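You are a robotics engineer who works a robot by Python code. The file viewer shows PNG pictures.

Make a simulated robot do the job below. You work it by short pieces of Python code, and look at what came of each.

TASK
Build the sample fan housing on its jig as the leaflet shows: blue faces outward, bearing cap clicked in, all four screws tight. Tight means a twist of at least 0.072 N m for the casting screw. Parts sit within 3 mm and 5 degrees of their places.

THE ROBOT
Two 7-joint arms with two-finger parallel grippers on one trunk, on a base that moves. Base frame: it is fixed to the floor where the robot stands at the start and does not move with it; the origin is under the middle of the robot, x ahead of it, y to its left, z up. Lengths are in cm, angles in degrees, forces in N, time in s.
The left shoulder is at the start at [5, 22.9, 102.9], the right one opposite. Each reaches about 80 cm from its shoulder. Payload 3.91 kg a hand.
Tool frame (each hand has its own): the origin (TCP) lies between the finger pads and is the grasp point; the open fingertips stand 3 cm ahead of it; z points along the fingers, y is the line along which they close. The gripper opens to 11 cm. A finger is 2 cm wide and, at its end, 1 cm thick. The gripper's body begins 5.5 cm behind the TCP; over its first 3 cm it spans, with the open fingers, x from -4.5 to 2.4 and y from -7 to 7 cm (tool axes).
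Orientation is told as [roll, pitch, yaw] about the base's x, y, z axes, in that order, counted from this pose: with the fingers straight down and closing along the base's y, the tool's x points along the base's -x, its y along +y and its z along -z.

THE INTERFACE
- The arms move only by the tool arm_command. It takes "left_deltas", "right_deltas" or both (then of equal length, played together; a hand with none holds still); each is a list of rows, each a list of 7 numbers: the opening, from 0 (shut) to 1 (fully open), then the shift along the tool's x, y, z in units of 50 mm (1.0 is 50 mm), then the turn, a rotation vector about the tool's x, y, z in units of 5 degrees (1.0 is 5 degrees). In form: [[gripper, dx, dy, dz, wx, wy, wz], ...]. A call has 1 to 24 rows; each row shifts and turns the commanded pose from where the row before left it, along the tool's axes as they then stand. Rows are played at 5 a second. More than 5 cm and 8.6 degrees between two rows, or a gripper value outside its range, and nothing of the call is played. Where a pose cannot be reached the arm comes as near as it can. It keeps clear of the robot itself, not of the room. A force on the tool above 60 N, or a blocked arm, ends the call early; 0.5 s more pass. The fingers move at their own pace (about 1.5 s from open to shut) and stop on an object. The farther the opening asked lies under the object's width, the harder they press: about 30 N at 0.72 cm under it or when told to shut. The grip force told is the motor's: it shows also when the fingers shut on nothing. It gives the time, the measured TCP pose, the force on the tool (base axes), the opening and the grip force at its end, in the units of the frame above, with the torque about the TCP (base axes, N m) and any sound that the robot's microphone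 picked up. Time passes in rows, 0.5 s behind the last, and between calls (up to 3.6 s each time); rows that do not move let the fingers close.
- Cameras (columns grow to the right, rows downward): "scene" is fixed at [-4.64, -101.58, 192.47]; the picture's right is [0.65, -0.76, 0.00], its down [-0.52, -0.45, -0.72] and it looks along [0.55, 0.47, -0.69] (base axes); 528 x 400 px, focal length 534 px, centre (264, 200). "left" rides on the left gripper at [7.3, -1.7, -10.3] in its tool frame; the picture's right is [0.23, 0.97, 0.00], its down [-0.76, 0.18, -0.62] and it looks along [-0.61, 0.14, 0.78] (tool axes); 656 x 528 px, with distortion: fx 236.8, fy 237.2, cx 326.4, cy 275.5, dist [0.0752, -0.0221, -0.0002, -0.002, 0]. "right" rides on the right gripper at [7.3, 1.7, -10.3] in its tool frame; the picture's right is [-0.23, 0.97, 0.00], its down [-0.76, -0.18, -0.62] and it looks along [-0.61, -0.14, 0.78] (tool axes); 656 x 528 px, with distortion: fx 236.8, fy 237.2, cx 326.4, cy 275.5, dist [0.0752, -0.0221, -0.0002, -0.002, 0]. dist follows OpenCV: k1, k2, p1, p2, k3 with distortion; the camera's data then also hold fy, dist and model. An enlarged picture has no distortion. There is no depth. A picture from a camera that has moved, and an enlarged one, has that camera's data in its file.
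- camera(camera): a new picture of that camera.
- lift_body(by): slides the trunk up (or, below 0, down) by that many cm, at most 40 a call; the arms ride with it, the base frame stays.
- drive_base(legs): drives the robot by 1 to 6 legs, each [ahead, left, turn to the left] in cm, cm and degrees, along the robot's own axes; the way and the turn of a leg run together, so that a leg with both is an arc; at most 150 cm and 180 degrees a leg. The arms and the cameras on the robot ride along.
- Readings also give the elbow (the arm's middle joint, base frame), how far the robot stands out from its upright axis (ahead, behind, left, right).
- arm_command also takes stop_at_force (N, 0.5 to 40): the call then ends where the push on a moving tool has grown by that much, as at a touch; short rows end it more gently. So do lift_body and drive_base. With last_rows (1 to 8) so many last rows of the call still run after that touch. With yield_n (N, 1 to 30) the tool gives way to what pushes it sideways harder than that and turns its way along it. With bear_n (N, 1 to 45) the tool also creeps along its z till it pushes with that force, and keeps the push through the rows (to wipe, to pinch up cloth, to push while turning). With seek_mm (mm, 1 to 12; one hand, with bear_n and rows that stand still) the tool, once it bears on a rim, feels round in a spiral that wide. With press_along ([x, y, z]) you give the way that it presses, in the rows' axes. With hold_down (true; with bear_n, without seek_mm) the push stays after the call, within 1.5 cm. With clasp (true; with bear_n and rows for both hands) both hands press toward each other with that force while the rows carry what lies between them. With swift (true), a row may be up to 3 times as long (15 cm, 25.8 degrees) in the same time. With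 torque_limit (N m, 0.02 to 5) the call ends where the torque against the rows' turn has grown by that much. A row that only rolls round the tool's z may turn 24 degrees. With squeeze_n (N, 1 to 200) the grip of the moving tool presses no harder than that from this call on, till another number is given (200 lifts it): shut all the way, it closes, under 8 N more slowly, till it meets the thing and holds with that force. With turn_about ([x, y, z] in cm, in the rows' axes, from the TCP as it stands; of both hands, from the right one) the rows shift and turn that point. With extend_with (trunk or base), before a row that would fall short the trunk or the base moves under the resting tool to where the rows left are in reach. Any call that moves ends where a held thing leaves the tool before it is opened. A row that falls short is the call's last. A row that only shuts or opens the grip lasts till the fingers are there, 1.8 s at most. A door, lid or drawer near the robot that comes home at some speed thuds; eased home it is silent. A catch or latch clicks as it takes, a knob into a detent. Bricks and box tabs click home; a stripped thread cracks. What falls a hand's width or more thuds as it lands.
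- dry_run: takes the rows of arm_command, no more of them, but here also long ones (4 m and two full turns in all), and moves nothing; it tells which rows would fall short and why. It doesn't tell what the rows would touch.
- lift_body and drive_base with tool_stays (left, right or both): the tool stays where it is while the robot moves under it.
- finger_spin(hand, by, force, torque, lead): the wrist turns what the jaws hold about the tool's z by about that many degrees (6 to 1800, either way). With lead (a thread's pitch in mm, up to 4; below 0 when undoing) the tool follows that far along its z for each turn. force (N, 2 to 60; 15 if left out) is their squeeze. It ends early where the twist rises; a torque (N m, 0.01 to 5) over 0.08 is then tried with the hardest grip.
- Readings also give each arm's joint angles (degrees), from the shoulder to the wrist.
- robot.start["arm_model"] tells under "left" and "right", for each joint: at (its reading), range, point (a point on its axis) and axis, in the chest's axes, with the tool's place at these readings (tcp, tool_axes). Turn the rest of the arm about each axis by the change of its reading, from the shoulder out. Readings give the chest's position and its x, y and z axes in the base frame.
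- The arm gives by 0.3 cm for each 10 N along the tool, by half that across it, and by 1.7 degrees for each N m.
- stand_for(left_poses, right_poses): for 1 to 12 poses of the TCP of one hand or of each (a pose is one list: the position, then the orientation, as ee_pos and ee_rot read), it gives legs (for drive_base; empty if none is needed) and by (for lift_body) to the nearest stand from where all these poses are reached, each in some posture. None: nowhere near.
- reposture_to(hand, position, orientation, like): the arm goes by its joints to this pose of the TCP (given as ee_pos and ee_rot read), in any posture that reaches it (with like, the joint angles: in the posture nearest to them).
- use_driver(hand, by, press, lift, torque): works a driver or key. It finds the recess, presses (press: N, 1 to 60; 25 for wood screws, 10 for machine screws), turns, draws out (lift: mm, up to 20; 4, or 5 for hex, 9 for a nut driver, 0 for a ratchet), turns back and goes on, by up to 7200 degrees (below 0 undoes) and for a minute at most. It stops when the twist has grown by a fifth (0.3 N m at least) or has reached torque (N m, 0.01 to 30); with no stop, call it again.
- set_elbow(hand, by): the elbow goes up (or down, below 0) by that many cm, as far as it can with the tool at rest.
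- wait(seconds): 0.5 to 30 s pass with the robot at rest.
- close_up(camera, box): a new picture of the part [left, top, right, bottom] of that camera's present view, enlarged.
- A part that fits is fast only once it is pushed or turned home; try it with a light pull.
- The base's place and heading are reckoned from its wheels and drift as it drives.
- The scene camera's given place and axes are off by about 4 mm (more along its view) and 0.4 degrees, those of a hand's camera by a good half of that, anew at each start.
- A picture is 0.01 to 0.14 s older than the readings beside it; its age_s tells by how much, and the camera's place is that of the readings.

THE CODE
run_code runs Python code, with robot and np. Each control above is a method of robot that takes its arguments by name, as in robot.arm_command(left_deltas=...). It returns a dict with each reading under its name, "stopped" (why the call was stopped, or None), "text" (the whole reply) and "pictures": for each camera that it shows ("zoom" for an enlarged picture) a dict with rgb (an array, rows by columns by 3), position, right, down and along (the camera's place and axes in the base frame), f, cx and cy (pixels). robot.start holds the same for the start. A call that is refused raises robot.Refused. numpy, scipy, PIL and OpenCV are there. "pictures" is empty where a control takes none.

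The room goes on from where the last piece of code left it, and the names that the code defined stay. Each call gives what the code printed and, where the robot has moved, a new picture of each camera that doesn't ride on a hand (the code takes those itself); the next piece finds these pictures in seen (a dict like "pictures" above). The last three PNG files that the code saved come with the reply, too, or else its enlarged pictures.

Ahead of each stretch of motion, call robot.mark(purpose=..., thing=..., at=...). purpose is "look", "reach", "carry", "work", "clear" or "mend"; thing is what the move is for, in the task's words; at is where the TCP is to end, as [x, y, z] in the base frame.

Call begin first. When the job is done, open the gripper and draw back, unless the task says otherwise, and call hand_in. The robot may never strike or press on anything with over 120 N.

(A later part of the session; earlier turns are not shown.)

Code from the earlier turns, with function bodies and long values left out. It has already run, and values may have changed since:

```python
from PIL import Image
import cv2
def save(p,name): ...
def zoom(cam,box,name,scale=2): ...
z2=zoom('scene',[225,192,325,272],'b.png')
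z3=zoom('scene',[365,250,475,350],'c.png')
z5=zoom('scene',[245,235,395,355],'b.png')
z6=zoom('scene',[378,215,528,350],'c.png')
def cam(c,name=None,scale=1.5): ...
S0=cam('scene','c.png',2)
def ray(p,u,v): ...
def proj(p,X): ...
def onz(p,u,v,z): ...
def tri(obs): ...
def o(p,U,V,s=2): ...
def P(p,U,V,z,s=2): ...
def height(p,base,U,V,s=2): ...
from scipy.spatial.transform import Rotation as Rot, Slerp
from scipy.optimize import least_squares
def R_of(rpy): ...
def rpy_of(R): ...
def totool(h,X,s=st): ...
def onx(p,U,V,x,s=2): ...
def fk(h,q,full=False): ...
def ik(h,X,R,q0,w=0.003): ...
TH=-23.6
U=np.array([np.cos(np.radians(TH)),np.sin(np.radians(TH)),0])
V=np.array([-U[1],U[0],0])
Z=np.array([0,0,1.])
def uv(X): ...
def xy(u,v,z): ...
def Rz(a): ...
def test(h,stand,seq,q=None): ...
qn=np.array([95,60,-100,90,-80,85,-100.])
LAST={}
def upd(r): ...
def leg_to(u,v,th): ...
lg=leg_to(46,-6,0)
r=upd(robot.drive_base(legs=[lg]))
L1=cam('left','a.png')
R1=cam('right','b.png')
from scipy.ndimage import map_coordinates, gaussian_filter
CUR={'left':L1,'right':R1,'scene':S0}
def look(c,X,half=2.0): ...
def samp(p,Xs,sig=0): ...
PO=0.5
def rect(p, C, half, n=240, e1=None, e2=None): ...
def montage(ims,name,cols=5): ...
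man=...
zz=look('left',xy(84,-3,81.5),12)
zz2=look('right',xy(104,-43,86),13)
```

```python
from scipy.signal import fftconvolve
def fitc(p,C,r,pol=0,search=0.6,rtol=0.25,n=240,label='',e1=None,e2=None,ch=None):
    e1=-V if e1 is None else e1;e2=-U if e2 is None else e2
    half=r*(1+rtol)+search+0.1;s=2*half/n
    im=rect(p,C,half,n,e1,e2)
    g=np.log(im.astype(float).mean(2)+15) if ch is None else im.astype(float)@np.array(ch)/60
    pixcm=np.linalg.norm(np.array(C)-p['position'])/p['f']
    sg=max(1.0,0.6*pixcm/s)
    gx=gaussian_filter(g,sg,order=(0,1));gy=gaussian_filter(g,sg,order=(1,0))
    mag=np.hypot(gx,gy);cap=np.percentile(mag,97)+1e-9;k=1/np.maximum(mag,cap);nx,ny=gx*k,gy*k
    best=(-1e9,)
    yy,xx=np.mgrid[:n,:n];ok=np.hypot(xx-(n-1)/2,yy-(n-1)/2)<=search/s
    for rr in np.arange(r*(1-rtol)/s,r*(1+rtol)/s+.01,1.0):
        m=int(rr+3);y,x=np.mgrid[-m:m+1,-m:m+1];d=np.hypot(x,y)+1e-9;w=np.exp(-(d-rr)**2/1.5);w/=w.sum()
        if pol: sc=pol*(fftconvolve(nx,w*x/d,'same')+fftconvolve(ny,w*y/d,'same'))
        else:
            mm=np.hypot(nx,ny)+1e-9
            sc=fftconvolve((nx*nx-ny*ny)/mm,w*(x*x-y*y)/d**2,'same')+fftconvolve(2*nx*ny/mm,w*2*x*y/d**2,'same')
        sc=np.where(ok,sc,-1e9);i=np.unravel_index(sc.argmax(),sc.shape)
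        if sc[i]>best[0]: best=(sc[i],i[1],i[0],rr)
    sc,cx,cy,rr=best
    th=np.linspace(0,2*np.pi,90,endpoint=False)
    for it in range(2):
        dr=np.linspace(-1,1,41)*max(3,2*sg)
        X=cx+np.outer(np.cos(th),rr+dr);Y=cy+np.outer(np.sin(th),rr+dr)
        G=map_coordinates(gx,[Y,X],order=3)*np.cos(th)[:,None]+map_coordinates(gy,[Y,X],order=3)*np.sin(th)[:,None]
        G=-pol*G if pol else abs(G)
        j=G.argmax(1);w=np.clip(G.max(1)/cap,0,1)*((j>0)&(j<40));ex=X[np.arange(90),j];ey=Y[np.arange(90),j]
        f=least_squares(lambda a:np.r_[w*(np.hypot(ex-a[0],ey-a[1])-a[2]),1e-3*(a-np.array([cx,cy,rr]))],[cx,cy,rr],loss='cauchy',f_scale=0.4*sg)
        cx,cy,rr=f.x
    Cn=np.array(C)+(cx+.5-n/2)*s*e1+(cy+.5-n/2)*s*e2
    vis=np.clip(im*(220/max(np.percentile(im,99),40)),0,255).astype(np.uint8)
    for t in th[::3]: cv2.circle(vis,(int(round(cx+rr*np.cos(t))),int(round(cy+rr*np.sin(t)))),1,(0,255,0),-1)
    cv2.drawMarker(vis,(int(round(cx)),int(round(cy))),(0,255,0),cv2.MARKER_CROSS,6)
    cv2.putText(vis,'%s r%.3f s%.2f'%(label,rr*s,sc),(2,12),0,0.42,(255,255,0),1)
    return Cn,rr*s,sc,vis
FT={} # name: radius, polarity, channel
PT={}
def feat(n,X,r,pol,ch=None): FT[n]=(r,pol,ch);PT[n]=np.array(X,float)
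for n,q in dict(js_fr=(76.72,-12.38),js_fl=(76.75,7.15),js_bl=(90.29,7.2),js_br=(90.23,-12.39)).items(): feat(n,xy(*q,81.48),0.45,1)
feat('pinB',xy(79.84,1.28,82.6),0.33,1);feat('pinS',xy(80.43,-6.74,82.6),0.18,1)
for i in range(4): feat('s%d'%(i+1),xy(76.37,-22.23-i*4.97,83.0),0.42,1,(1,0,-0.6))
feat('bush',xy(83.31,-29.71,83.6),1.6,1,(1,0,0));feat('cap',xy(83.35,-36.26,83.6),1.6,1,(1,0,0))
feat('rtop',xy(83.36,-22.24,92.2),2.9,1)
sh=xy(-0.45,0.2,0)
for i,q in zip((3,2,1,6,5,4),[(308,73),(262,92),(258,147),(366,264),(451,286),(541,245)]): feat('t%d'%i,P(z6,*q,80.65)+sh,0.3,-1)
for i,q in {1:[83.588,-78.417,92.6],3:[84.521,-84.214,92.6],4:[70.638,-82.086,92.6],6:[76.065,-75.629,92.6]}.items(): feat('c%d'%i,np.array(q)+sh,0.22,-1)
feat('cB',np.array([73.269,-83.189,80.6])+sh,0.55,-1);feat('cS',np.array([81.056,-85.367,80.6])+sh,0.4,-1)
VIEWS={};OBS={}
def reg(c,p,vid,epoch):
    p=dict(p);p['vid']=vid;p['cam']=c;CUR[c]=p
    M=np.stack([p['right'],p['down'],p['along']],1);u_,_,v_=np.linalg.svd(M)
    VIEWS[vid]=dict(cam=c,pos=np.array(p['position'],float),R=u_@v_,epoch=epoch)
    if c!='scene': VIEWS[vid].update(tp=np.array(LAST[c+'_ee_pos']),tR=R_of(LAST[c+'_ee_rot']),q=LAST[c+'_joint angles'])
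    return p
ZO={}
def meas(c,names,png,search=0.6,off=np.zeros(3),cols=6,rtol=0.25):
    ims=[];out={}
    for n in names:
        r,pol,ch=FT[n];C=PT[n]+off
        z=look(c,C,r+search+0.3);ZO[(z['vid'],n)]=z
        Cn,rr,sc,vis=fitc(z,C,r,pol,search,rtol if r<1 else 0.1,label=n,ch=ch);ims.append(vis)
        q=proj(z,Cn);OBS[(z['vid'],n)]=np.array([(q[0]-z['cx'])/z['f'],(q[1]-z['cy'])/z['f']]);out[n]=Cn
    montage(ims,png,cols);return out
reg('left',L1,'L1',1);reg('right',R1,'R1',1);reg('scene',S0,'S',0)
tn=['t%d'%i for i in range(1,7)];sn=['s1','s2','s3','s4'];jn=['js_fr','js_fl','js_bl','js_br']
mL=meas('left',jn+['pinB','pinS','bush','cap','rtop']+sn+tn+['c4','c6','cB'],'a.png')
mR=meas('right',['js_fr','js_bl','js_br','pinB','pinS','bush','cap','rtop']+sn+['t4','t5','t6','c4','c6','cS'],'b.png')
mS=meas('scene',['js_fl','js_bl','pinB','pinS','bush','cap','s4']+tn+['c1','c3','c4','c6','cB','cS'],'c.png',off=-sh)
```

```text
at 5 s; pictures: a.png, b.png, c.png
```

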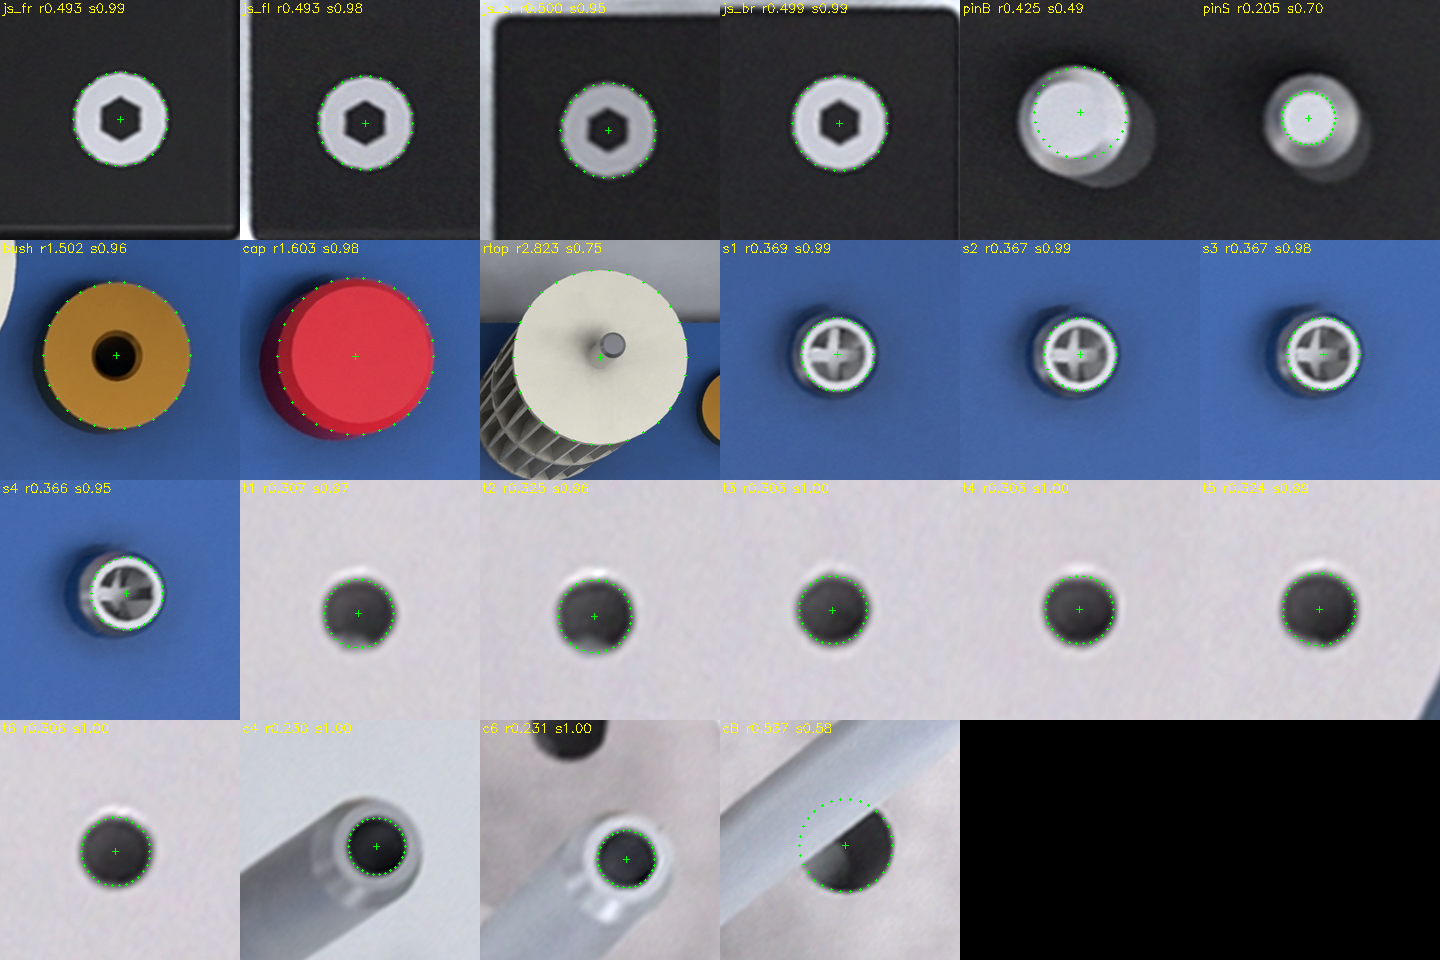

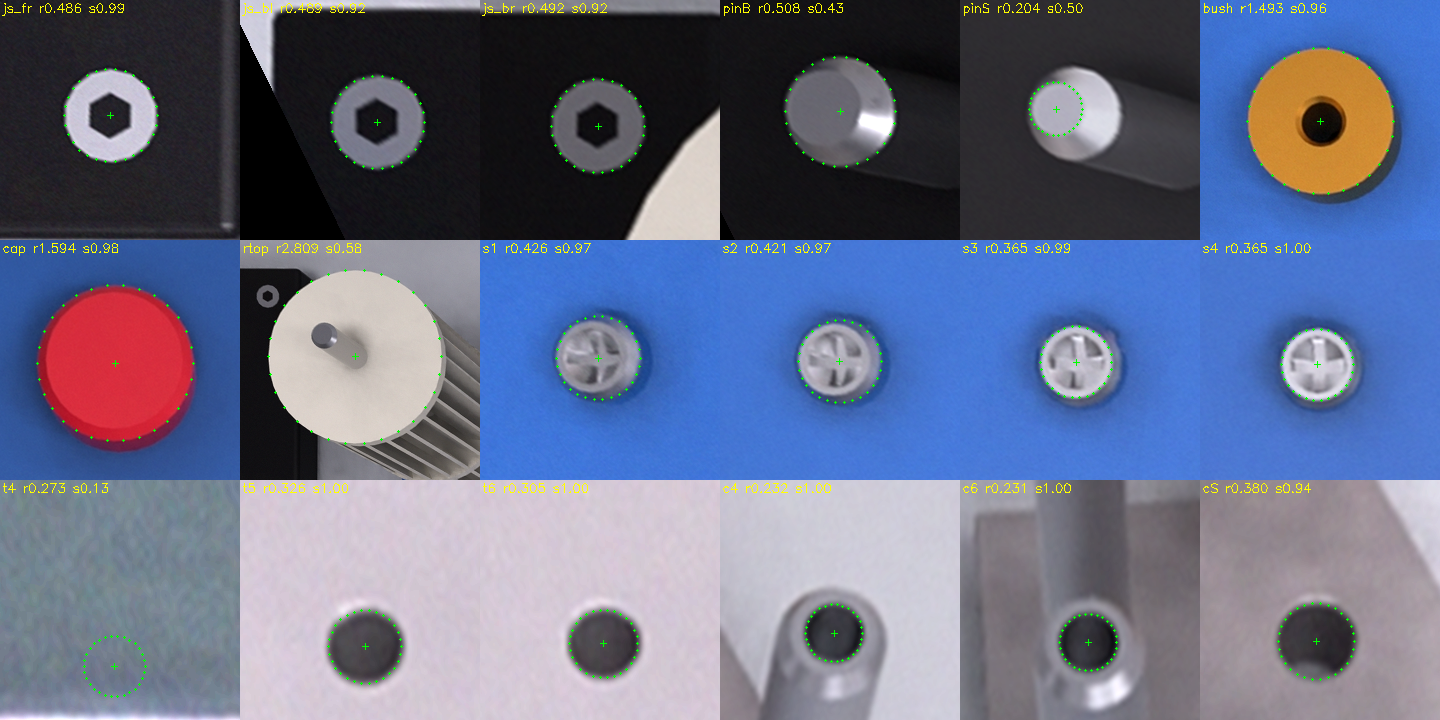

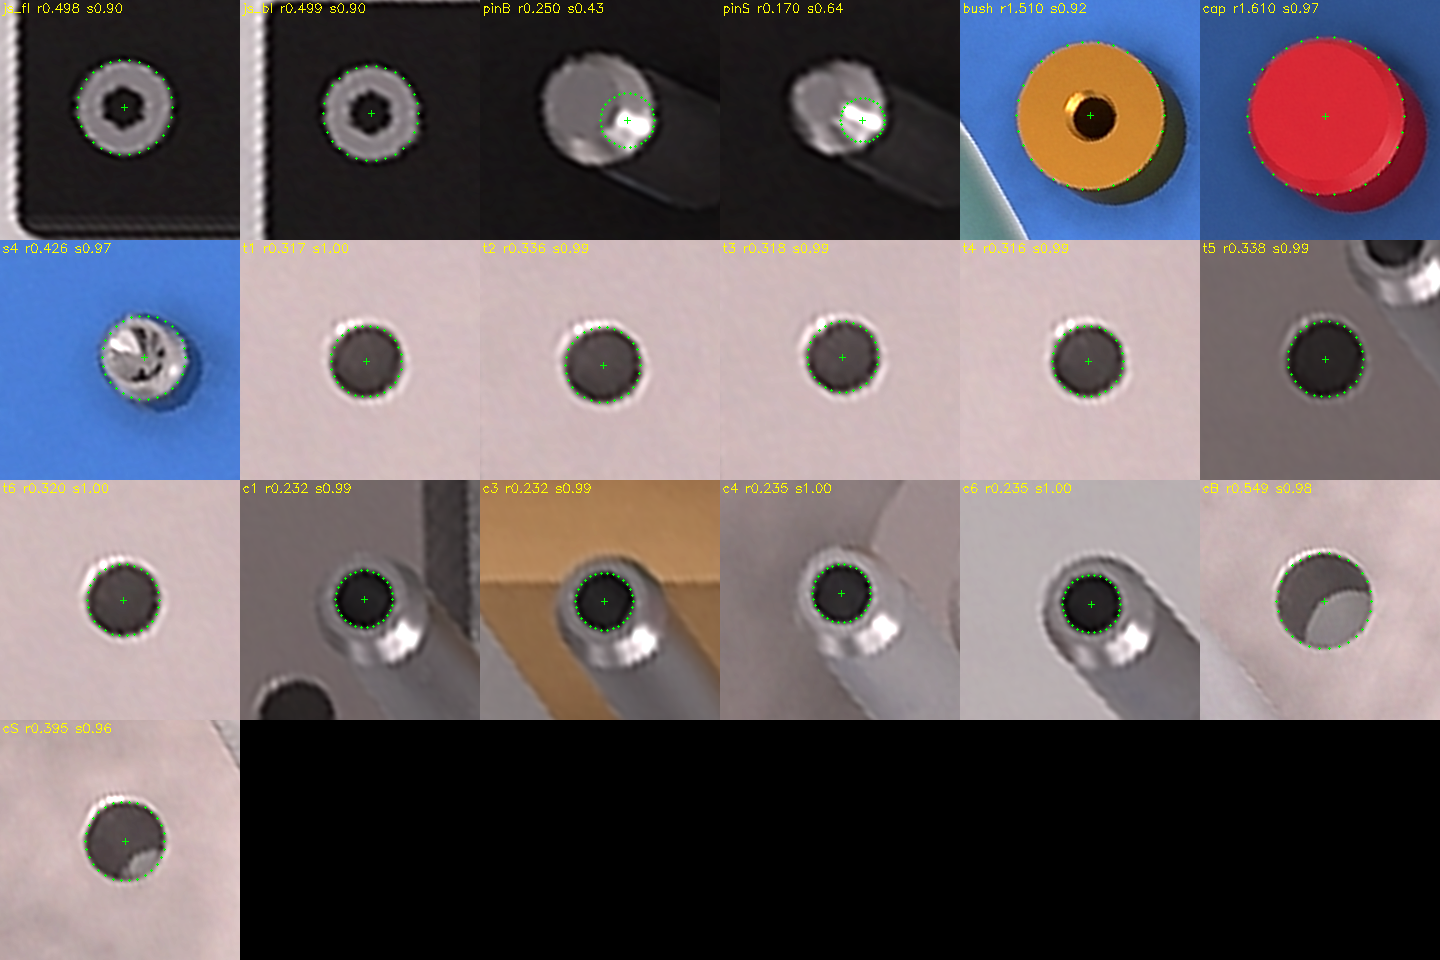

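```python
def drop(vid,*ns):
    for n in ns: OBS.pop((vid,n),None)
def manual(vid,n,x,y,C=None,search=0.6,rtol=0.25):
    r=FT[n][0];half=r*(1+rtol)+search+.1;s=2*half/240;C=PT[n] if C is None else C
    Cn=C+(x+.5-120)*s*(-V)+(y+.5-120)*s*(-U);z=ZO[(vid,n)];q=proj(z,Cn)
    OBS[(vid,n)]=np.array([(q[0]-z['cx'])/z['f'],(q[1]-z['cy'])/z['f']])
drop('L1','cB');drop('R1','s1','s2','t4');drop('S','pinB','pinS','s4')
manual('L1','pinB',112,118);manual('R1','pinB',106,107)
GROUPS=[jn,tn,sn,['c1','c3','c4','c6'],['cB','cS'],['pinB','pinS']]
MOUNT={'left':np.zeros(6),'right':np.zeros(6),'scene':np.zeros(6)};VD={};EP={}
def rv(w): return cv2.Rodrigues(np.radians(np.asarray(w,float)))[0]
def campose(v,m,d,e):
    R=v['R']@rv(m[3:]);p=v['pos']+v['R']@m[:3]
    if v['cam']!='scene':
        Rd=rv(d[3:]);p=v['tp']+Rd@(p-v['tp'])+d[:3];R=Rd@R
        if e is not None:
            Re=rv([0,0,e[2]]);c0=np.array([76,-50,0]);p=c0+Re@(p-c0)+np.array([e[0],e[1],0]);R=Re@R
    return p,R
def ba(sp=0.04,sr=0.08,verbose=True,so=0.0003):
    names=sorted({n for _,n in OBS});vids=[v for v in VIEWS if any(k[0]==v for k in OBS)]
    eps=sorted({VIEWS[v]['epoch'] for v in vids}-{0,1});ni={n:i for i,n in enumerate(names)}
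    x0=np.concatenate([PT[n] for n in names]+[MOUNT[c] for c in('left','right','scene')]+[VD.get(v,np.zeros(6)) for v in vids]+[EP.get(e,np.zeros(3)) for e in eps])
    N=len(names);P0=x0[:3*N].reshape(-1,3).copy()
    ob={v:([ni[k[1]] for k in OBS if k[0]==v],np.array([OBS[k] for k in OBS if k[0]==v])) for v in vids}
    def un(x):
        Pn=x[:3*N].reshape(-1,3);m=dict(zip(('left','right','scene'),x[3*N:3*N+18].reshape(3,6)));k=3*N+18
        d=dict(zip(vids,x[k:k+6*len(vids)].reshape(-1,6)));e=dict(zip(eps,x[k+6*len(vids):].reshape(-1,3)));return Pn,m,d,e
    def res(x,det=False):
        Pn,m,d,e=un(x);r=[];D={}
        for v in vids:
            W=VIEWS[v];p,R=campose(W,m[W['cam']],d[v],e.get(W['epoch']));c=(Pn[ob[v][0]]-p)@R
            er=(c[:,:2]/c[:,2:]-ob[v][1]);D[v]=er*c[:,2:]
            rr=(er/(so/3 if W['cam']=='scene' else so)).ravel();r.append(np.sign(rr)*np.sqrt(8*(np.sqrt(1+rr**2/4)-1)))
            r.append(d[v]/np.array([sp]*3+[sr]*3))
        for c in m: r.append(m[c]/(1.0 if c=='scene' else 0.15))
        for k in e: r.append(e[k]/1.5)
        for g in GROUPS:
            i=[ni[n] for n in g if n in ni]
            if len(i)>1: r.append((Pn[i,2]-Pn[i,2].mean())/0.005)
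        r.append((Pn-P0).ravel()/2)
        return D if det else np.concatenate(r)
    s=least_squares(res,x0,method='lm',max_nfev=30*len(x0));Pn,m,d,e=un(s.x)
    for n in names: PT[n]=Pn[ni[n]].copy()
    MOUNT.update(m);VD.update(d);EP.update(e);D=res(s.x,True)
    if verbose:
        sd=np.sqrt(np.diag(np.linalg.inv(s.jac.T@s.jac)))
        for i,c in enumerate(m): print('mount',c,m[c],'+-',sd[3*N+6*i:3*N+6*i+6].round(2))
        for v in vids[-verbose if verbose is not True else 0:]:
            er=np.linalg.norm(D[v],axis=1);print(v,d[v],'rms %.3f'%np.sqrt((er**2).mean()),'worst',names[ob[v][0][er.argmax()]],'%.3f'%er.max())
        print(e,'cost',round(s.cost,1))
ba()
for n in PT: print(n,uv(PT[n]))
```

```text
mount left [ 0.054  0.062  0.111  0.128 -0.047  0.098] +- [0.12 0.12 0.11 0.1  0.1  0.11]
mount right [-0.105 -0.003 -0.074 -0.077  0.142 -0.078] +- [0.12 0.11 0.11 0.1  0.1  0.1 ]
mount scene [-0.29   0.334  0.466  0.118 -0.142  0.051] +- [0.23 0.18 0.48 0.07 0.1  0.1 ]
L1 [ 0.009  0.002 -0.003  0.012  0.039 -0.032] rms 0.005 worst t2 0.008
R1 [-0.007 -0.004  0.004  0.005 -0.032  0.047] rms 0.003 worst c6 0.007
S [0. 0. 0. 0. 0. 0.] rms 0.003 worst js_fl 0.004
{} cost 4.8
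js_fr [ 76.673 -12.314  81.566]
js_fl [76.711  7.108 81.566]
js_bl [90.13   7.084 81.566]
js_br [ 90.091 -12.34   81.567]
pinB [79.813  1.359 82.739]
pinS [80.39  -6.608 82.74 ]
s1 [ 76.359 -22.135  82.92 ]
s2 [ 76.348 -27.132  82.92 ]
s3 [ 76.341 -32.14   82.92 ]
s4 [ 76.333 -37.145  82.92 ]
bush [ 83.35  -29.651  83.338]
cap [ 83.343 -36.154  83.435]
rtop [ 83.357 -22.137  92.356]
t3 [116.8   -17.051  80.705]
t2 [113.999 -17.127  80.706]
t1 [111.768 -19.995  80.706]
t6 [111.992 -27.998  80.705]
t5 [114.669 -30.736  80.706]
t4 [119.882 -30.588  80.706]
c1 [107.167 -38.183  92.707]
c3 [110.296 -43.098  92.707]
c4 [ 96.877 -46.674  92.707]
c6 [ 99.167 -38.699  92.708]
cB [ 99.683 -46.595  80.693]
cS [107.64  -45.476  80.693]
at 5 s; pictures: none, as the robot has not moved
```

```python
def Ry(yaw): return R_of([0,0,yaw+TH])
def chest():
    A=np.array(LAST['chest axes']).T;u_,_,v_=np.linalg.svd(A);return np.array(LAST['chest position']),u_@v_
def ikw(h,X,R,q0):
    c,A=chest();return ik(h,A.T@(np.array(X)-c),A.T@R,np.array(q0,float))
def fkw(h,q):
    c,A=chest();x,r,pts=fk(h,q,True);return c+A@x,A@r,[c+A@p for p in pts]
hov=xy(103.17,-38.44,101)
qg,e=ikw('right',hov,Ry(-86.31),[95,40,-90,65,-75,95,-72]);print(qg,e)
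q0=np.array(LAST['right_joint angles'])
for s in np.linspace(0,1,11):
    x,r,pts=fkw('right',q0+(qg-q0)*s);print(round(s,1),uv(x+3*r[:,2]).round(1),rpy_of(r).round(0),uv(pts[3]).round(0))
print(fkw('right',q0)[0],LAST['right_ee_pos'],fkw('left',LAST['left_joint angles'])[0],LAST['left_ee_pos'])
```

```text
[ 99.703  41.483 -93.803  65.08  -84.54   95.441 -70.403] 0.00018488388576784207
0.0 [ 78.1 -42.1 112.1] [ -0.  -0. -24.] [ 52. -57. 128.]
0.1 [ 79.1 -46.1 110.8] [  8.  -1. -40.] [ 51. -58. 124.]
0.2 [ 80.4 -49.  108.3] [ 15.   3. -54.] [ 50. -60. 120.]
0.3 [ 82.2 -50.3 105.1] [ 19.   9. -65.] [ 51. -60. 116.]
0.4 [ 84.6 -50.  101.6] [ 21.  16. -73.] [ 54. -60. 112.]
0.5 [ 87.6 -48.4  98.5] [ 19.  22. -80.] [ 57. -59. 110.]
0.6 [ 90.8 -45.7  96.1] [ 14.  25. -86.] [ 61. -58. 109.]
0.7 [ 94.  -42.8  94.7] [  8.  25. -93.] [ 65. -56. 109.]
0.8 [ 97.1 -40.3  94.4] [  2.  20. -98.] [ 69. -54. 110.]
0.9 [100.1 -38.7  95.3] [  -1.   11. -104.] [ 73. -51. 113.]
1.0 [103.2 -38.4  98. ] [  -0.    0. -110.] [ 75. -48. 117.]
[ 54.681 -69.826 115.073] [54.6, -69.9, 115.02] [ 69.864 -42.272 125.385] [69.81, -42.22, 125.24]
at 5 s; pictures: none, as the robot has not moved
```

```python
hov=xy(103.17,-38.44,108)
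qg,e=ikw('right',hov,Ry(-86.31),[105,40,-95,62,-78,98,-72]);print(qg,e)
lo=1e9
for s in np.linspace(0,1,21):
    x,r,pts=fkw('right',q0+(qg-q0)*s);lo=min(lo,(x+3*r[:,2])[2]-6.5*abs(r[2,1])-abs(r[2,0]))
print('lowest tip',lo)
def show(h,r=None):
    r=r or LAST
    rot=np.array(r[h+'_ee_rot']);F=np.array(r[h+'_force']);R=R_of(rot)
    print(h,'t',r['clock'],'uvz',uv(np.array(r[h+'_ee_pos'])).round(2),'yaw %.1f'%((rot[2]-TH+180)%360-180),'lean',np.degrees(uv(R[:,2])[:2]).round(2),'F',uv(F).round(1),'T',uv(np.array(r[h+'_ft_torque'])).round(2),'w',r[h+'_width'],'g',r[h+'_grip_force'],'q',np.round(r[h+'_joint angles']).astype(int).tolist(),'stop:',r['stopped'])
    known=('clock','left_','right_','trunk travel','robot x','stands out','chest ')
    for l in r['text'].split('\n'):
        if l and not l.startswith(known): print('   >',l)
        elif 'mean' in l and l.startswith(h): print('   >',l)
assert lo>96
robot.mark(purpose='reach',thing='base casting',at=xy(103.17,-38.44,90.7).tolist())
r=upd(robot.reposture_to(hand='right',position=hov.tolist(),orientation=[0,0,-86.31+TH],like=qg.tolist()));show('right')
def snap(c,vid,name=None,epoch=None):
    p=cam(c,name);return reg(c,p,vid,EPOCH if epoch is None else epoch)
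EPOCH=1
snap('right','R2','a.png')
m=meas('right',['c1','c3','c4','c6','cB','cS','bush','cap','s3','s4','t4','t5','t6','t1','t2','t3'],'b.png')
```

```text
[108.124  38.451 -96.284  59.548 -80.313 101.503 -72.724] 0.000203479094539045
lowest tip 96.52110536686608
right t 9.1 uvz [103.19 -38.42 107.94] yaw -86.4 lean [ 0.01 -0.2 ] F [-0.   0.8  0.3] T [-0.02 -0.04 -0.02] w 10.99 g 0.2 q [107, 38, -94, 59, -82, 102, -72] stop: None
at 9 s; pictures: scene, a.png, b.png
```

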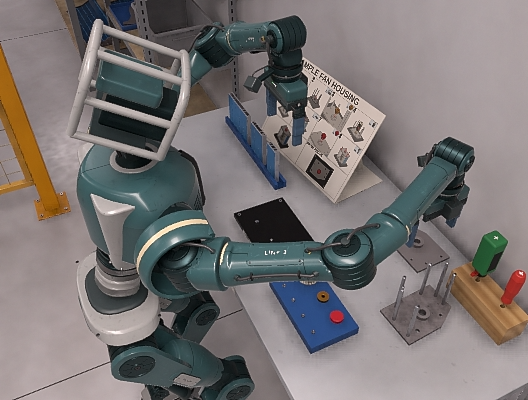

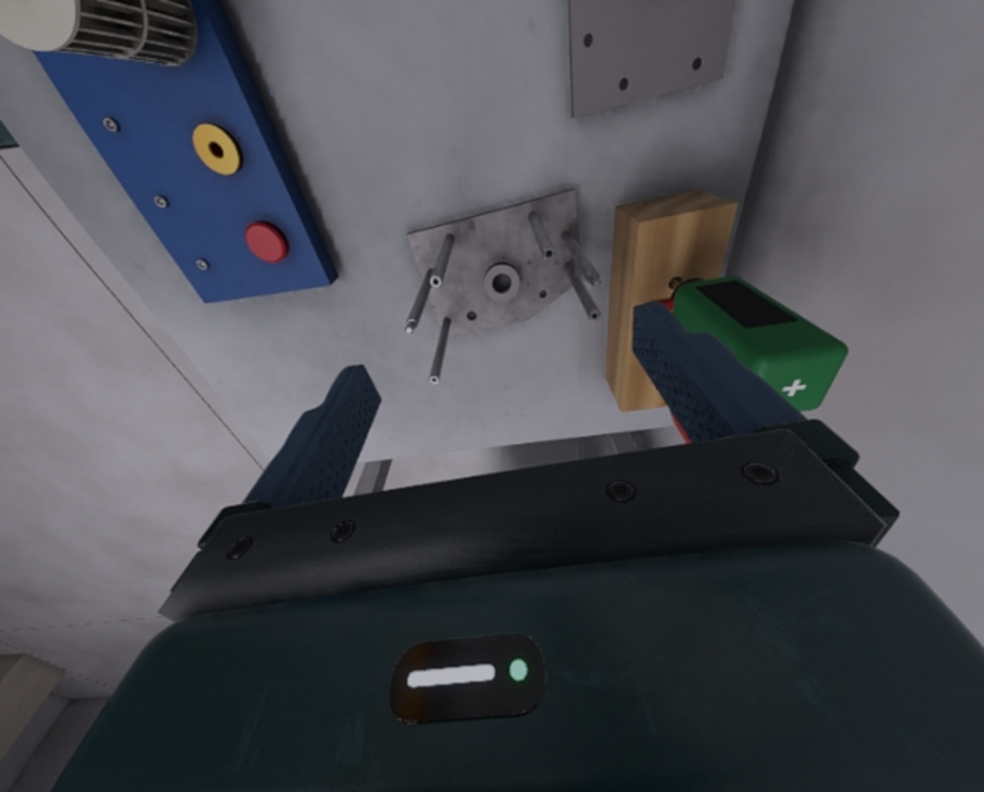

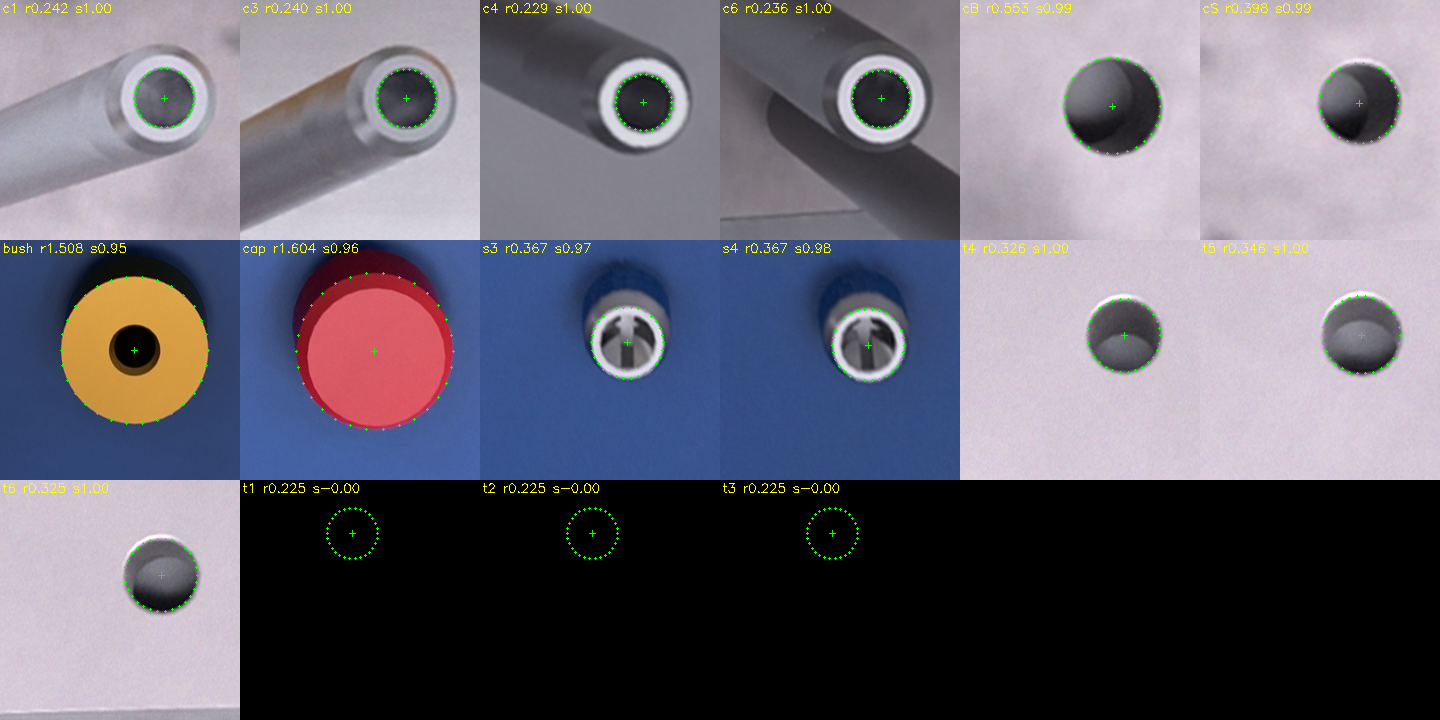

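```python
drop('R2','t1','t2','t3')
feat('cboss',xy(103.35,-43.5,81.7),1.7,0)
feat('c2',xy(110.1,-40.3,93.8),0.17,1);feat('c5',xy(96.55,-41.5,93.8),0.17,1)
ba()
for n in PT: print(n,uv(PT[n]))
def corr(z,vid=None,useview=True):
    vid=vid or z['vid'];W=VIEWS[vid]
    p,R=campose(W,MOUNT[W['cam']],VD.get(vid,np.zeros(6)) if useview else np.zeros(6),EP.get(W['epoch']))
    z=dict(z);z.update(position=p,right=R[:,0],down=R[:,1],along=R[:,2]);return z
zc=corr(look('right',xy(103.3,-42.5,81),10))
Image.fromarray(rect(zc,xy(103.3,-42.5,81.7),10,1000)).save('a.png')
zd=look('right',xy(119,-44.4,94),9);Image.fromarray(zd['rgb']).resize((1312,1056),Image.LANCZOS).save('b.png')
CUR['left']=dict(L1,vid='L1',cam='left')
zp=corr(look('left',xy(94,34,92.2),20))
Image.fromarray(rect(zp,xy(94,34,92.2),20,1400)[500:900]).save('c.png')
```

```text
mount left [-0.055  0.025  0.065  0.13  -0.116  0.113] +- [0.11 0.1  0.1  0.08 0.09 0.1 ]
mount right [-0.255 -0.038 -0.085 -0.041  0.064 -0.061] +- [0.06 0.09 0.09 0.07 0.08 0.09]
mount scene [-0.398  0.382  0.352  0.094 -0.074  0.074] +- [0.18 0.15 0.26 0.05 0.08 0.08]
L1 [ 0.003 -0.005 -0.002  0.004  0.039 -0.044] rms 0.006 worst t5 0.012
R1 [ 0.    -0.01   0.052 -0.015 -0.097  0.045] rms 0.004 worst cS 0.007
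S [0. 0. 0. 0. 0. 0.] rms 0.004 worst js_fl 0.007
R2 [-0.002  0.016 -0.049  0.077 -0.014 -0.011] rms 0.003 worst s4 0.005
{} cost 9.9
js_fr [ 76.649 -12.49   81.58 ]
js_fl [76.707  6.924 81.58 ]
js_bl [90.125  6.886 81.58 ]
js_br [ 90.068 -12.529  81.581]
pinB [79.804  1.178 82.749]
pinS [80.372 -6.786 82.75 ]
s1 [ 76.322 -22.306  82.963]
s2 [ 76.305 -27.302  82.963]
s3 [ 76.293 -32.313  82.963]
s4 [ 76.278 -37.318  82.964]
bush [ 83.307 -29.833  83.363]
cap [ 83.291 -36.337  83.47 ]
rtop [ 83.319 -22.313  92.375]
t3 [116.766 -17.275  80.74 ]
t2 [113.965 -17.347  80.74 ]
t1 [111.732 -20.212  80.74 ]
t6 [111.953 -28.213  80.739]
t5 [114.631 -30.949  80.74 ]
t4 [119.834 -30.815  80.74 ]
c1 [107.101 -38.386  92.752]
c3 [110.228 -43.306  92.752]
c4 [ 96.806 -46.866  92.752]
c6 [ 99.108 -38.89   92.751]
cB [ 99.616 -46.802  80.749]
cS [107.569 -45.691  80.75 ]
cboss [103.35 -43.5   81.7 ]
c2 [110.1 -40.3  93.8]
c5 [ 96.55 -41.5   93.8 ]
at 9 s; pictures: a.png, b.png, c.png
```

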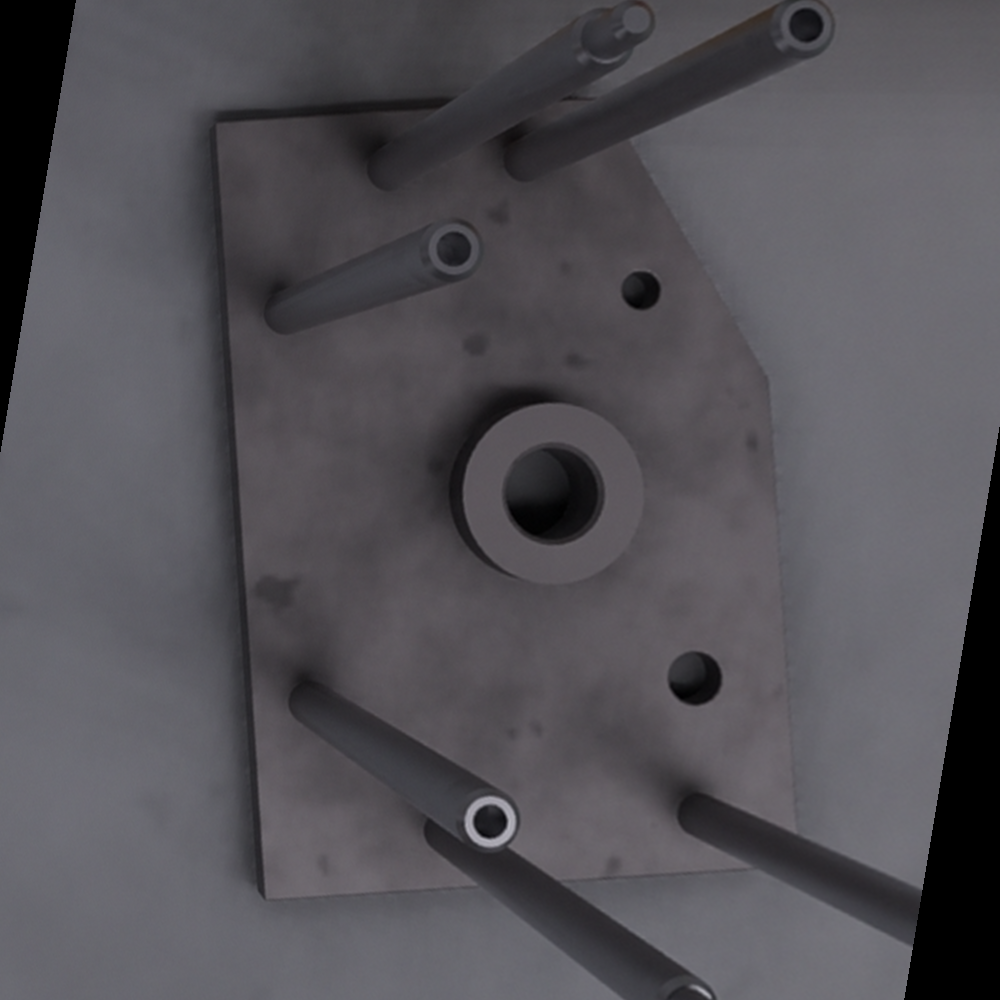

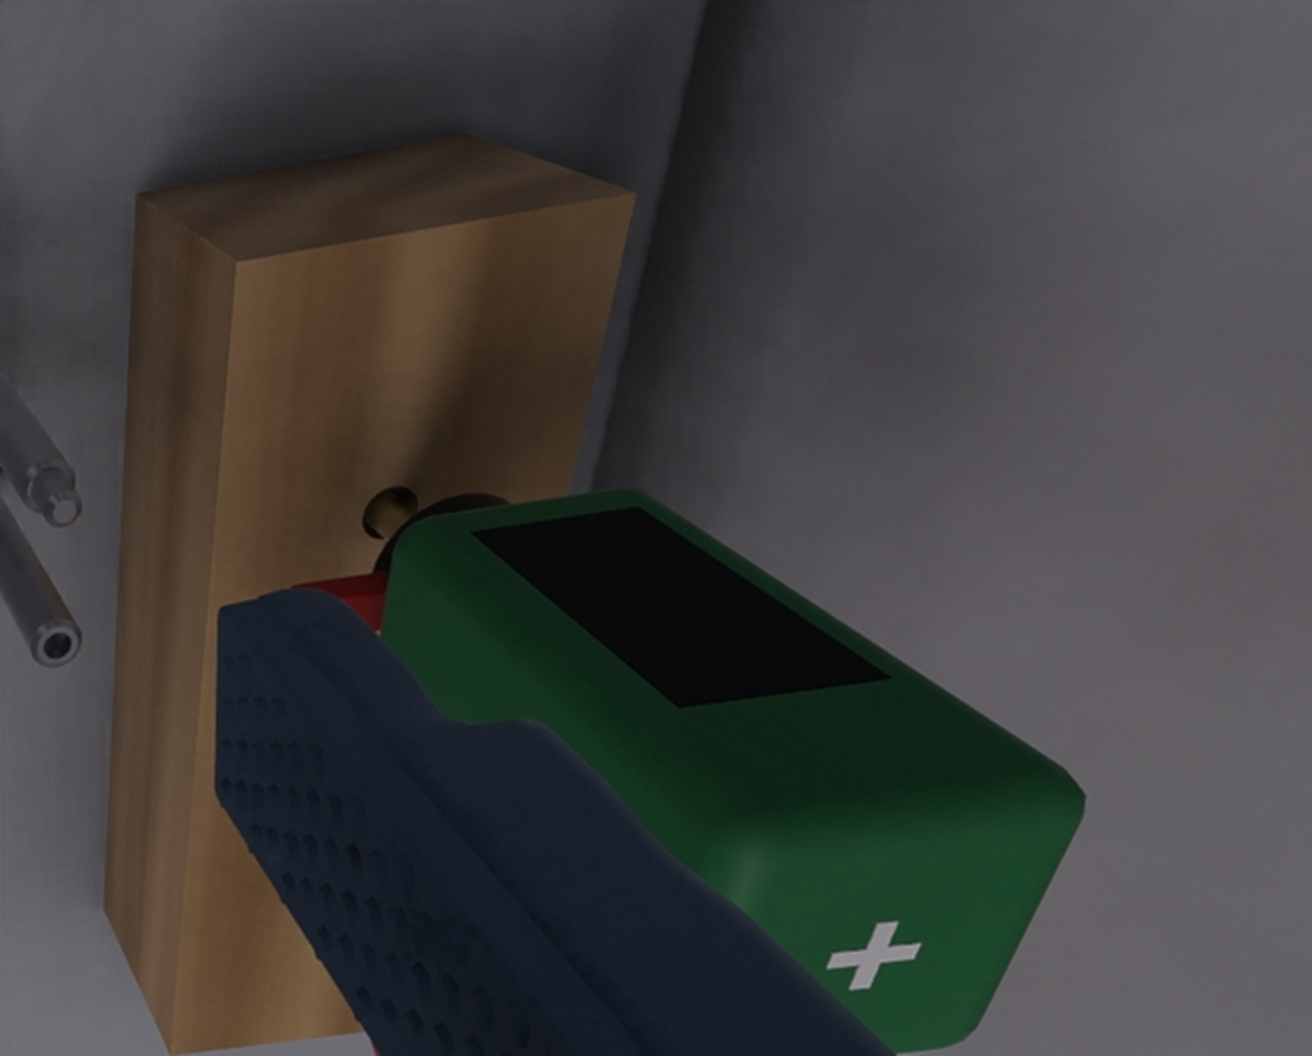

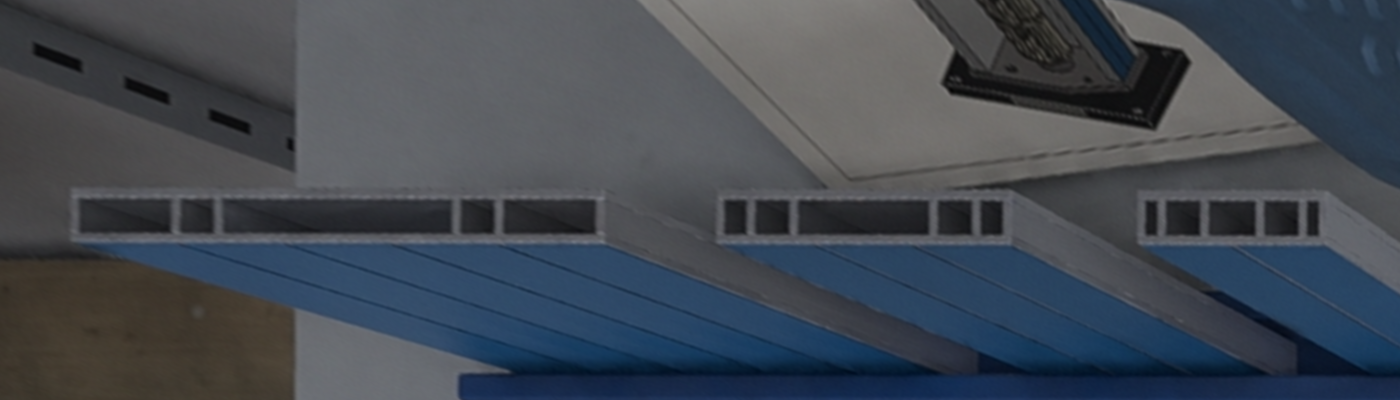

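```python
CMD={};GR={'left':1.0,'right':1.0}
def sync(h): CMD[h]=(np.array(LAST[h+'_ee_pos'],float),R_of(LAST[h+'_ee_rot']))
sync('left');sync('right');CMD['right']=(hov.copy(),Ry(-86.31))
def path(h,wps,vmax=3.5,wmax=7.5,blend=3.0,n=None,start=None):
    """wps: list of (pos,R). smooth poses, one per row"""
    p0,R0=start or CMD[h];Ps=[np.array(p0,float)];Rs=[R0]
    for p,R in wps: Ps.append(np.array(p,float));Rs.append(Rs[-1] if R is None else R)
    Ps=np.array(Ps);ro=Rot.from_matrix(np.array(Rs))
    d=np.linalg.norm(np.diff(Ps,axis=0),axis=1);a=np.degrees((ro[1:]*ro[:-1].inv()).magnitude())
    L=np.r_[0,np.cumsum(np.maximum(np.maximum(d/vmax,a/wmax),1e-4))];sl=Slerp(L,ro)
    def pos(s):
        for i in range(1,len(Ps)-1):
            b0=min(blend/max(d[i-1],1e-6),.5)*(L[i]-L[i-1]);b1=min(blend/max(d[i],1e-6),.5)*(L[i+1]-L[i])
            if L[i]-b0<s<L[i]+b1:
                A=np.array([np.interp(L[i]-b0,L,Ps[:,k]) for k in range(3)]);B=np.array([np.interp(L[i]+b1,L,Ps[:,k]) for k in range(3)])
                ts=np.linspace(0,1,50);t=np.interp(s,(1-ts)**2*(L[i]-b0)+2*ts*(1-ts)*L[i]+ts**2*(L[i]+b1),ts)
                return (1-t)**2*A+2*t*(1-t)*Ps[i]+t*t*B
        return np.array([np.interp(s,L,Ps[:,k]) for k in range(3)])
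    if n is None: n=max(1,int(np.ceil(L[-1]+(1.7 if L[-1]>1 else 0))))
    w=np.ones(n)
    if n>=4: w[0]=.45;w[1]=.8;w[-1]=.35;w[-2]=.7
    elif n==3: w[0]=.7;w[-1]=.6
    S=np.cumsum(w)/w.sum()*L[-1];S[-1]=L[-1]
    return [(pos(s),sl(min(s,L[-1])).as_matrix()) for s in S]
def rows_of(h,poses,grip=None,start=None):
    p0,R0=start or CMD[h];out=[]
    g=GR[h] if grip is None else grip
    g=[g]*len(poses) if np.isscalar(g) else list(g)+[g[-1]]*(len(poses)-len(g))
    for (p,R),gi in zip(poses,g):
        out.append([float(gi)]+(R0.T@(p-p0)/5).tolist()+(np.degrees(Rot.from_matrix(R0.T@R).as_rotvec())/5).tolist());p0,R0=p,R
    return out
def play(plan,quiet=False,**kw):
    """plan: {hand:(poses,grip)}"""
    n=max(len(v[0]) for v in plan.values());rows={}
    for h,(ps,g) in plan.items(): rows[h]=rows_of(h,list(ps)+[ps[-1]]*(n-len(ps)),g)
    assert n<=24,n
    r=upd(robot.arm_command(**{h+'_deltas':rows[h] for h in rows},**kw))
    for h,(ps,g) in plan.items():
        GR[h]=rows[h][-1][0]
        if r['stopped'] or 'bear_n' in kw or 'yield_n' in kw: sync(h)
        else: CMD[h]=ps[-1]
        if not quiet: show(h)
    return r
def go(h,wps,grip=None,vmax=3.5,wmax=7.5,blend=3.0,n=None,hold=0,**kw):
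    ps=path(h,wps,vmax,wmax,blend,n);return play({h:(ps+[ps[-1]]*hold,grip)},**kw)
def gripto(h,g,n=1,**kw): return play({h:([CMD[h]]*n,g)},**kw)
def dry(h,wps,**kw):
    r=robot.dry_run(**{h+'_deltas':rows_of(h,path(h,wps,**kw))});print(r['text'])
Gc=(PT['c1']+PT['c6'])/2;d=uv(PT['c1']-PT['c6']);yawc=np.degrees(np.arctan2(d[1],d[0]))-90;print(uv(Gc),yawc)
zb=corr(look('right',PT['cboss'],2.5));Cb,rb,_,_=fitc(zb,xy(103.43,-43.56,81.75),1.8,0,0.3,0.08);print('boss',uv(Cb),rb);PT['cboss']=Cb
Gc[2]=90.75
r=go('right',[(Gc,Ry(yawc))],grip=0.95,vmax=2.5)
snap('right','R3','a.png')
m=meas('right',['c1','c6','cB','cS'],'b.png')
```

```text
[103.105 -38.638  92.751] -86.3931852339488
boss [103.43  -43.558  81.75 ] 1.809591675525168
right t 11.3 uvz [103.08 -38.79  90.6 ] yaw -86.4 lean [ 0.01 -0.2 ] F [-0.1  0.6  0. ] T [0.05 0.01 0.01] w 10.51 g 0.0 q [90, 42, -97, 67, -87, 84, -70] stop: None
   > right joints allow a turn about the tool's z of: [240.0, -100.0]
at 11 s; pictures: scene, a.png, b.png
```

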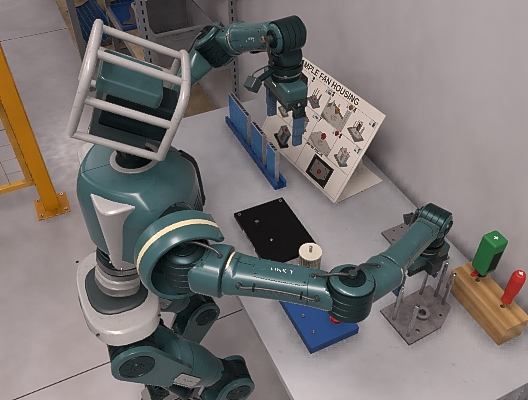

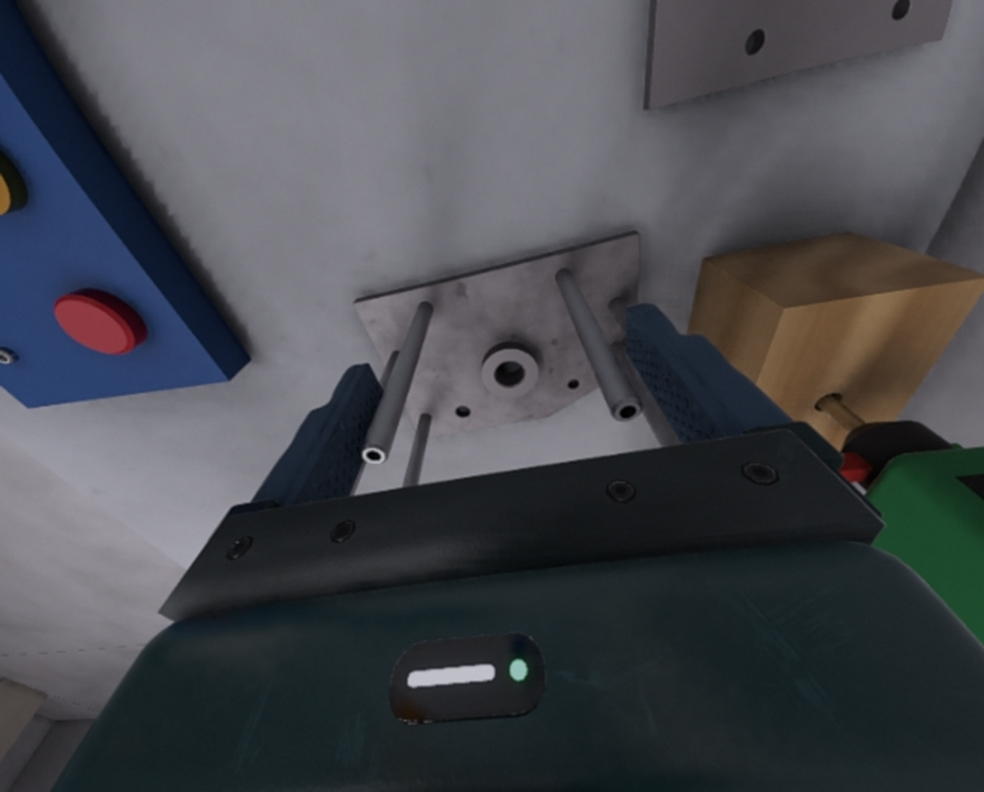

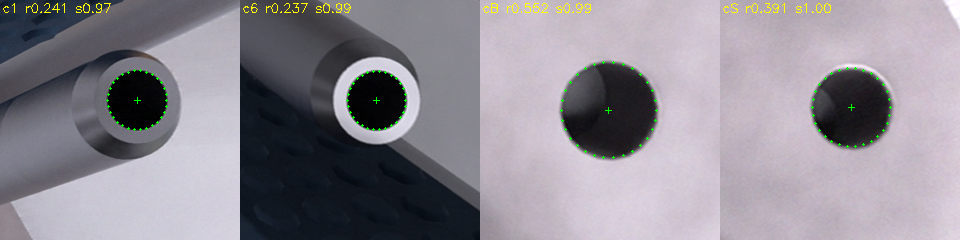

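```python
def meas(c,names,png,search=0.5,off=np.zeros(3),cols=6,rtol=0.2,store=True,pts=None):
    ims=[];out={}
    for n in names:
        r,pol,ch=FT[n];C=(PT[n] if pts is None else pts[n])+off
        q=proj(CUR[c],C);H,W=CUR[c]['rgb'].shape[:2]
        if not(3<q[0]<W-3 and 3<q[1]<H-3) or np.dot(C-CUR[c]['position'],CUR[c]['along'])<0.45*np.linalg.norm(C-CUR[c]['position']): continue
        z=corr(look(c,C,r+search+0.3));ZO[(z['vid'],n)]=z
        Cn,rr,sc,vis=fitc(z,C,r,pol,search,rtol if r<1 else 0.07,label=n,ch=ch);ims.append(vis)
        q=proj(z,Cn);ob=np.array([(q[0]-z['cx'])/z['f'],(q[1]-z['cy'])/z['f']])
        if store and sc>0.8: OBS[(z['vid'],n)]=ob
        out[n]=(Cn,ob,sc,rr)
    if ims: montage(ims,png,cols)
    return out
for n in jn: FT[n]=(0.495,1,None)
for n in sn: FT[n]=(0.33,1,(1,0,-0.6))
m=meas('right',['cap','t4','t5'],'b.png')
ba(verbose=2)
cn=['c1','c3','c4','c6','cB','cS']
zb=corr(zb);PT['cboss'],rb,_,_=fitc(zb,PT['cboss']*[1,1,0]+Z*(PT['cB'][2]+1.0),1.8,0,0.3,0.08)
def ang(d): d=uv(d);return np.degrees(np.arctan2(d[1],d[0]))
dyaw=ang(PT['pinS']-PT['pinB'])-ang(PT['cS']-PT['cB']);print(dyaw,np.linalg.norm(PT['pinS']-PT['pinB']),np.linalg.norm(PT['cS']-PT['cB']))
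r=gripto('right',0.0)
snap('right','R4','a.png')
m=meas('right',['c1','c6','cB','cS','cboss'],'c.png',store=False)
for n in m: print(n,uv(m[n][0]-PT[n]))
wps=[(xy(103.1,-38.6,98),Ry(-86.4)),(xy(103,-18,98),Ry(-135)),(xy(96,-3.5,97),Ry(-172)),(xy(87.8,-2.7,95.2),Ry(-180.3))]
ps=path('right',wps,blend=6);print(len(ps))
cor=np.array([[x,y,10.7] for x in(1.1,-10) for y in np.linspace(-7.9,7.9,9)]+[[x,y,10.7] for x in np.linspace(1.1,-10,7) for y in(-7.9,7.9)])
for p,R in ps:
    W=p+cor@R.T;print(uv(p).round(1),round(np.linalg.norm((W-PT['rtop'])[:,:2],axis=1).min()-2.8,1),round(W[:,2].min(),1),round((W@U).max(),1),round((W@V).max(),1))
```

```text
mount left [-0.107  0.03   0.076  0.142 -0.119  0.122] +- [0.09 0.1  0.1  0.08 0.09 0.1 ]
mount right [-0.265 -0.025 -0.076 -0.046  0.086 -0.049] +- [0.05 0.08 0.09 0.06 0.07 0.08]
mount scene [-0.34   0.389  0.516  0.1   -0.084  0.091] +- [0.16 0.14 0.19 0.05 0.08 0.07]
R2 [-0.035  0.02  -0.04   0.113  0.022 -0.025] rms 0.003 worst cB 0.007
R3 [ 0.03  -0.004 -0.012 -0.063 -0.046  0.028] rms 0.002 worst cB 0.003
{} cost 12.0
-93.86692548458468 7.971226696687302 8.02098308874308
right t 12.5 uvz [103.04 -38.75  90.61] yaw -86.4 lean [ 0.01 -0.2 ] F [-0.9  0.9 -0.8] T [-0.14 -0.16  0.08] w 8.87 g 29.7 q [90, 43, -97, 67, -87, 84, -70] stop: None
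   > right_mean force: [0.04, 0.12, -0.17]
   > right joints allow a turn about the tool's z of: [240.0, -100.0]
c1 [ 0.021 -0.046  0.   ]
c6 [ 0.002 -0.052  0.   ]
cB [ 0.029 -0.062  0.   ]
cS [ 0.031 -0.057  0.   ]
cboss [ 0.013 -0.05   0.   ]
18
[103.1 -38.6  92.3] 16.8 81.6 111.6 -37.0
[103.1 -38.6  95. ] 16.8 84.3 111.6 -37.0
[103.1 -37.3  97. ] 15.7 86.3 111.5 -35.8
[103.1 -35.   97.8] 13.4 87.1 111.0 -33.2
[103.1 -32.   98. ] 11.3 87.3 111.0 -29.3
[103.1 -28.9  98. ] 10.1 87.3 110.9 -25.3
[103.  -25.8  98. ] 8.5 87.3 110.6 -21.3
[103.  -22.7  98. ] 5.9 87.3 110.2 -17.4
[102.7 -19.7  97.9] 4.0 87.2 109.3 -13.6
[102.  -16.7  97.9] 4.9 87.2 108.0 -10.0
[100.9 -13.8  97.7] 6.6 87.0 106.3 -6.6
[ 99.6 -10.9  97.5] 6.9 86.8 104.1 -3.3
[98.2 -8.  97.3] 6.0 86.6 101.8 -0.2
[96.5 -5.6 97. ] 5.8 86.3 99.2 2.4
[94.3 -3.8 96.6] 6.9 85.9 96.3 4.2
[91.3 -3.  96. ] 8.2 85.3 92.8 4.9
[89.  -2.8 95.5] 8.7 84.8 90.2 5.1
[87.8 -2.7 95.2] 9.0 84.5 88.9 5.3
at 13 s; pictures: scene, b.png, a.png, c.png
```

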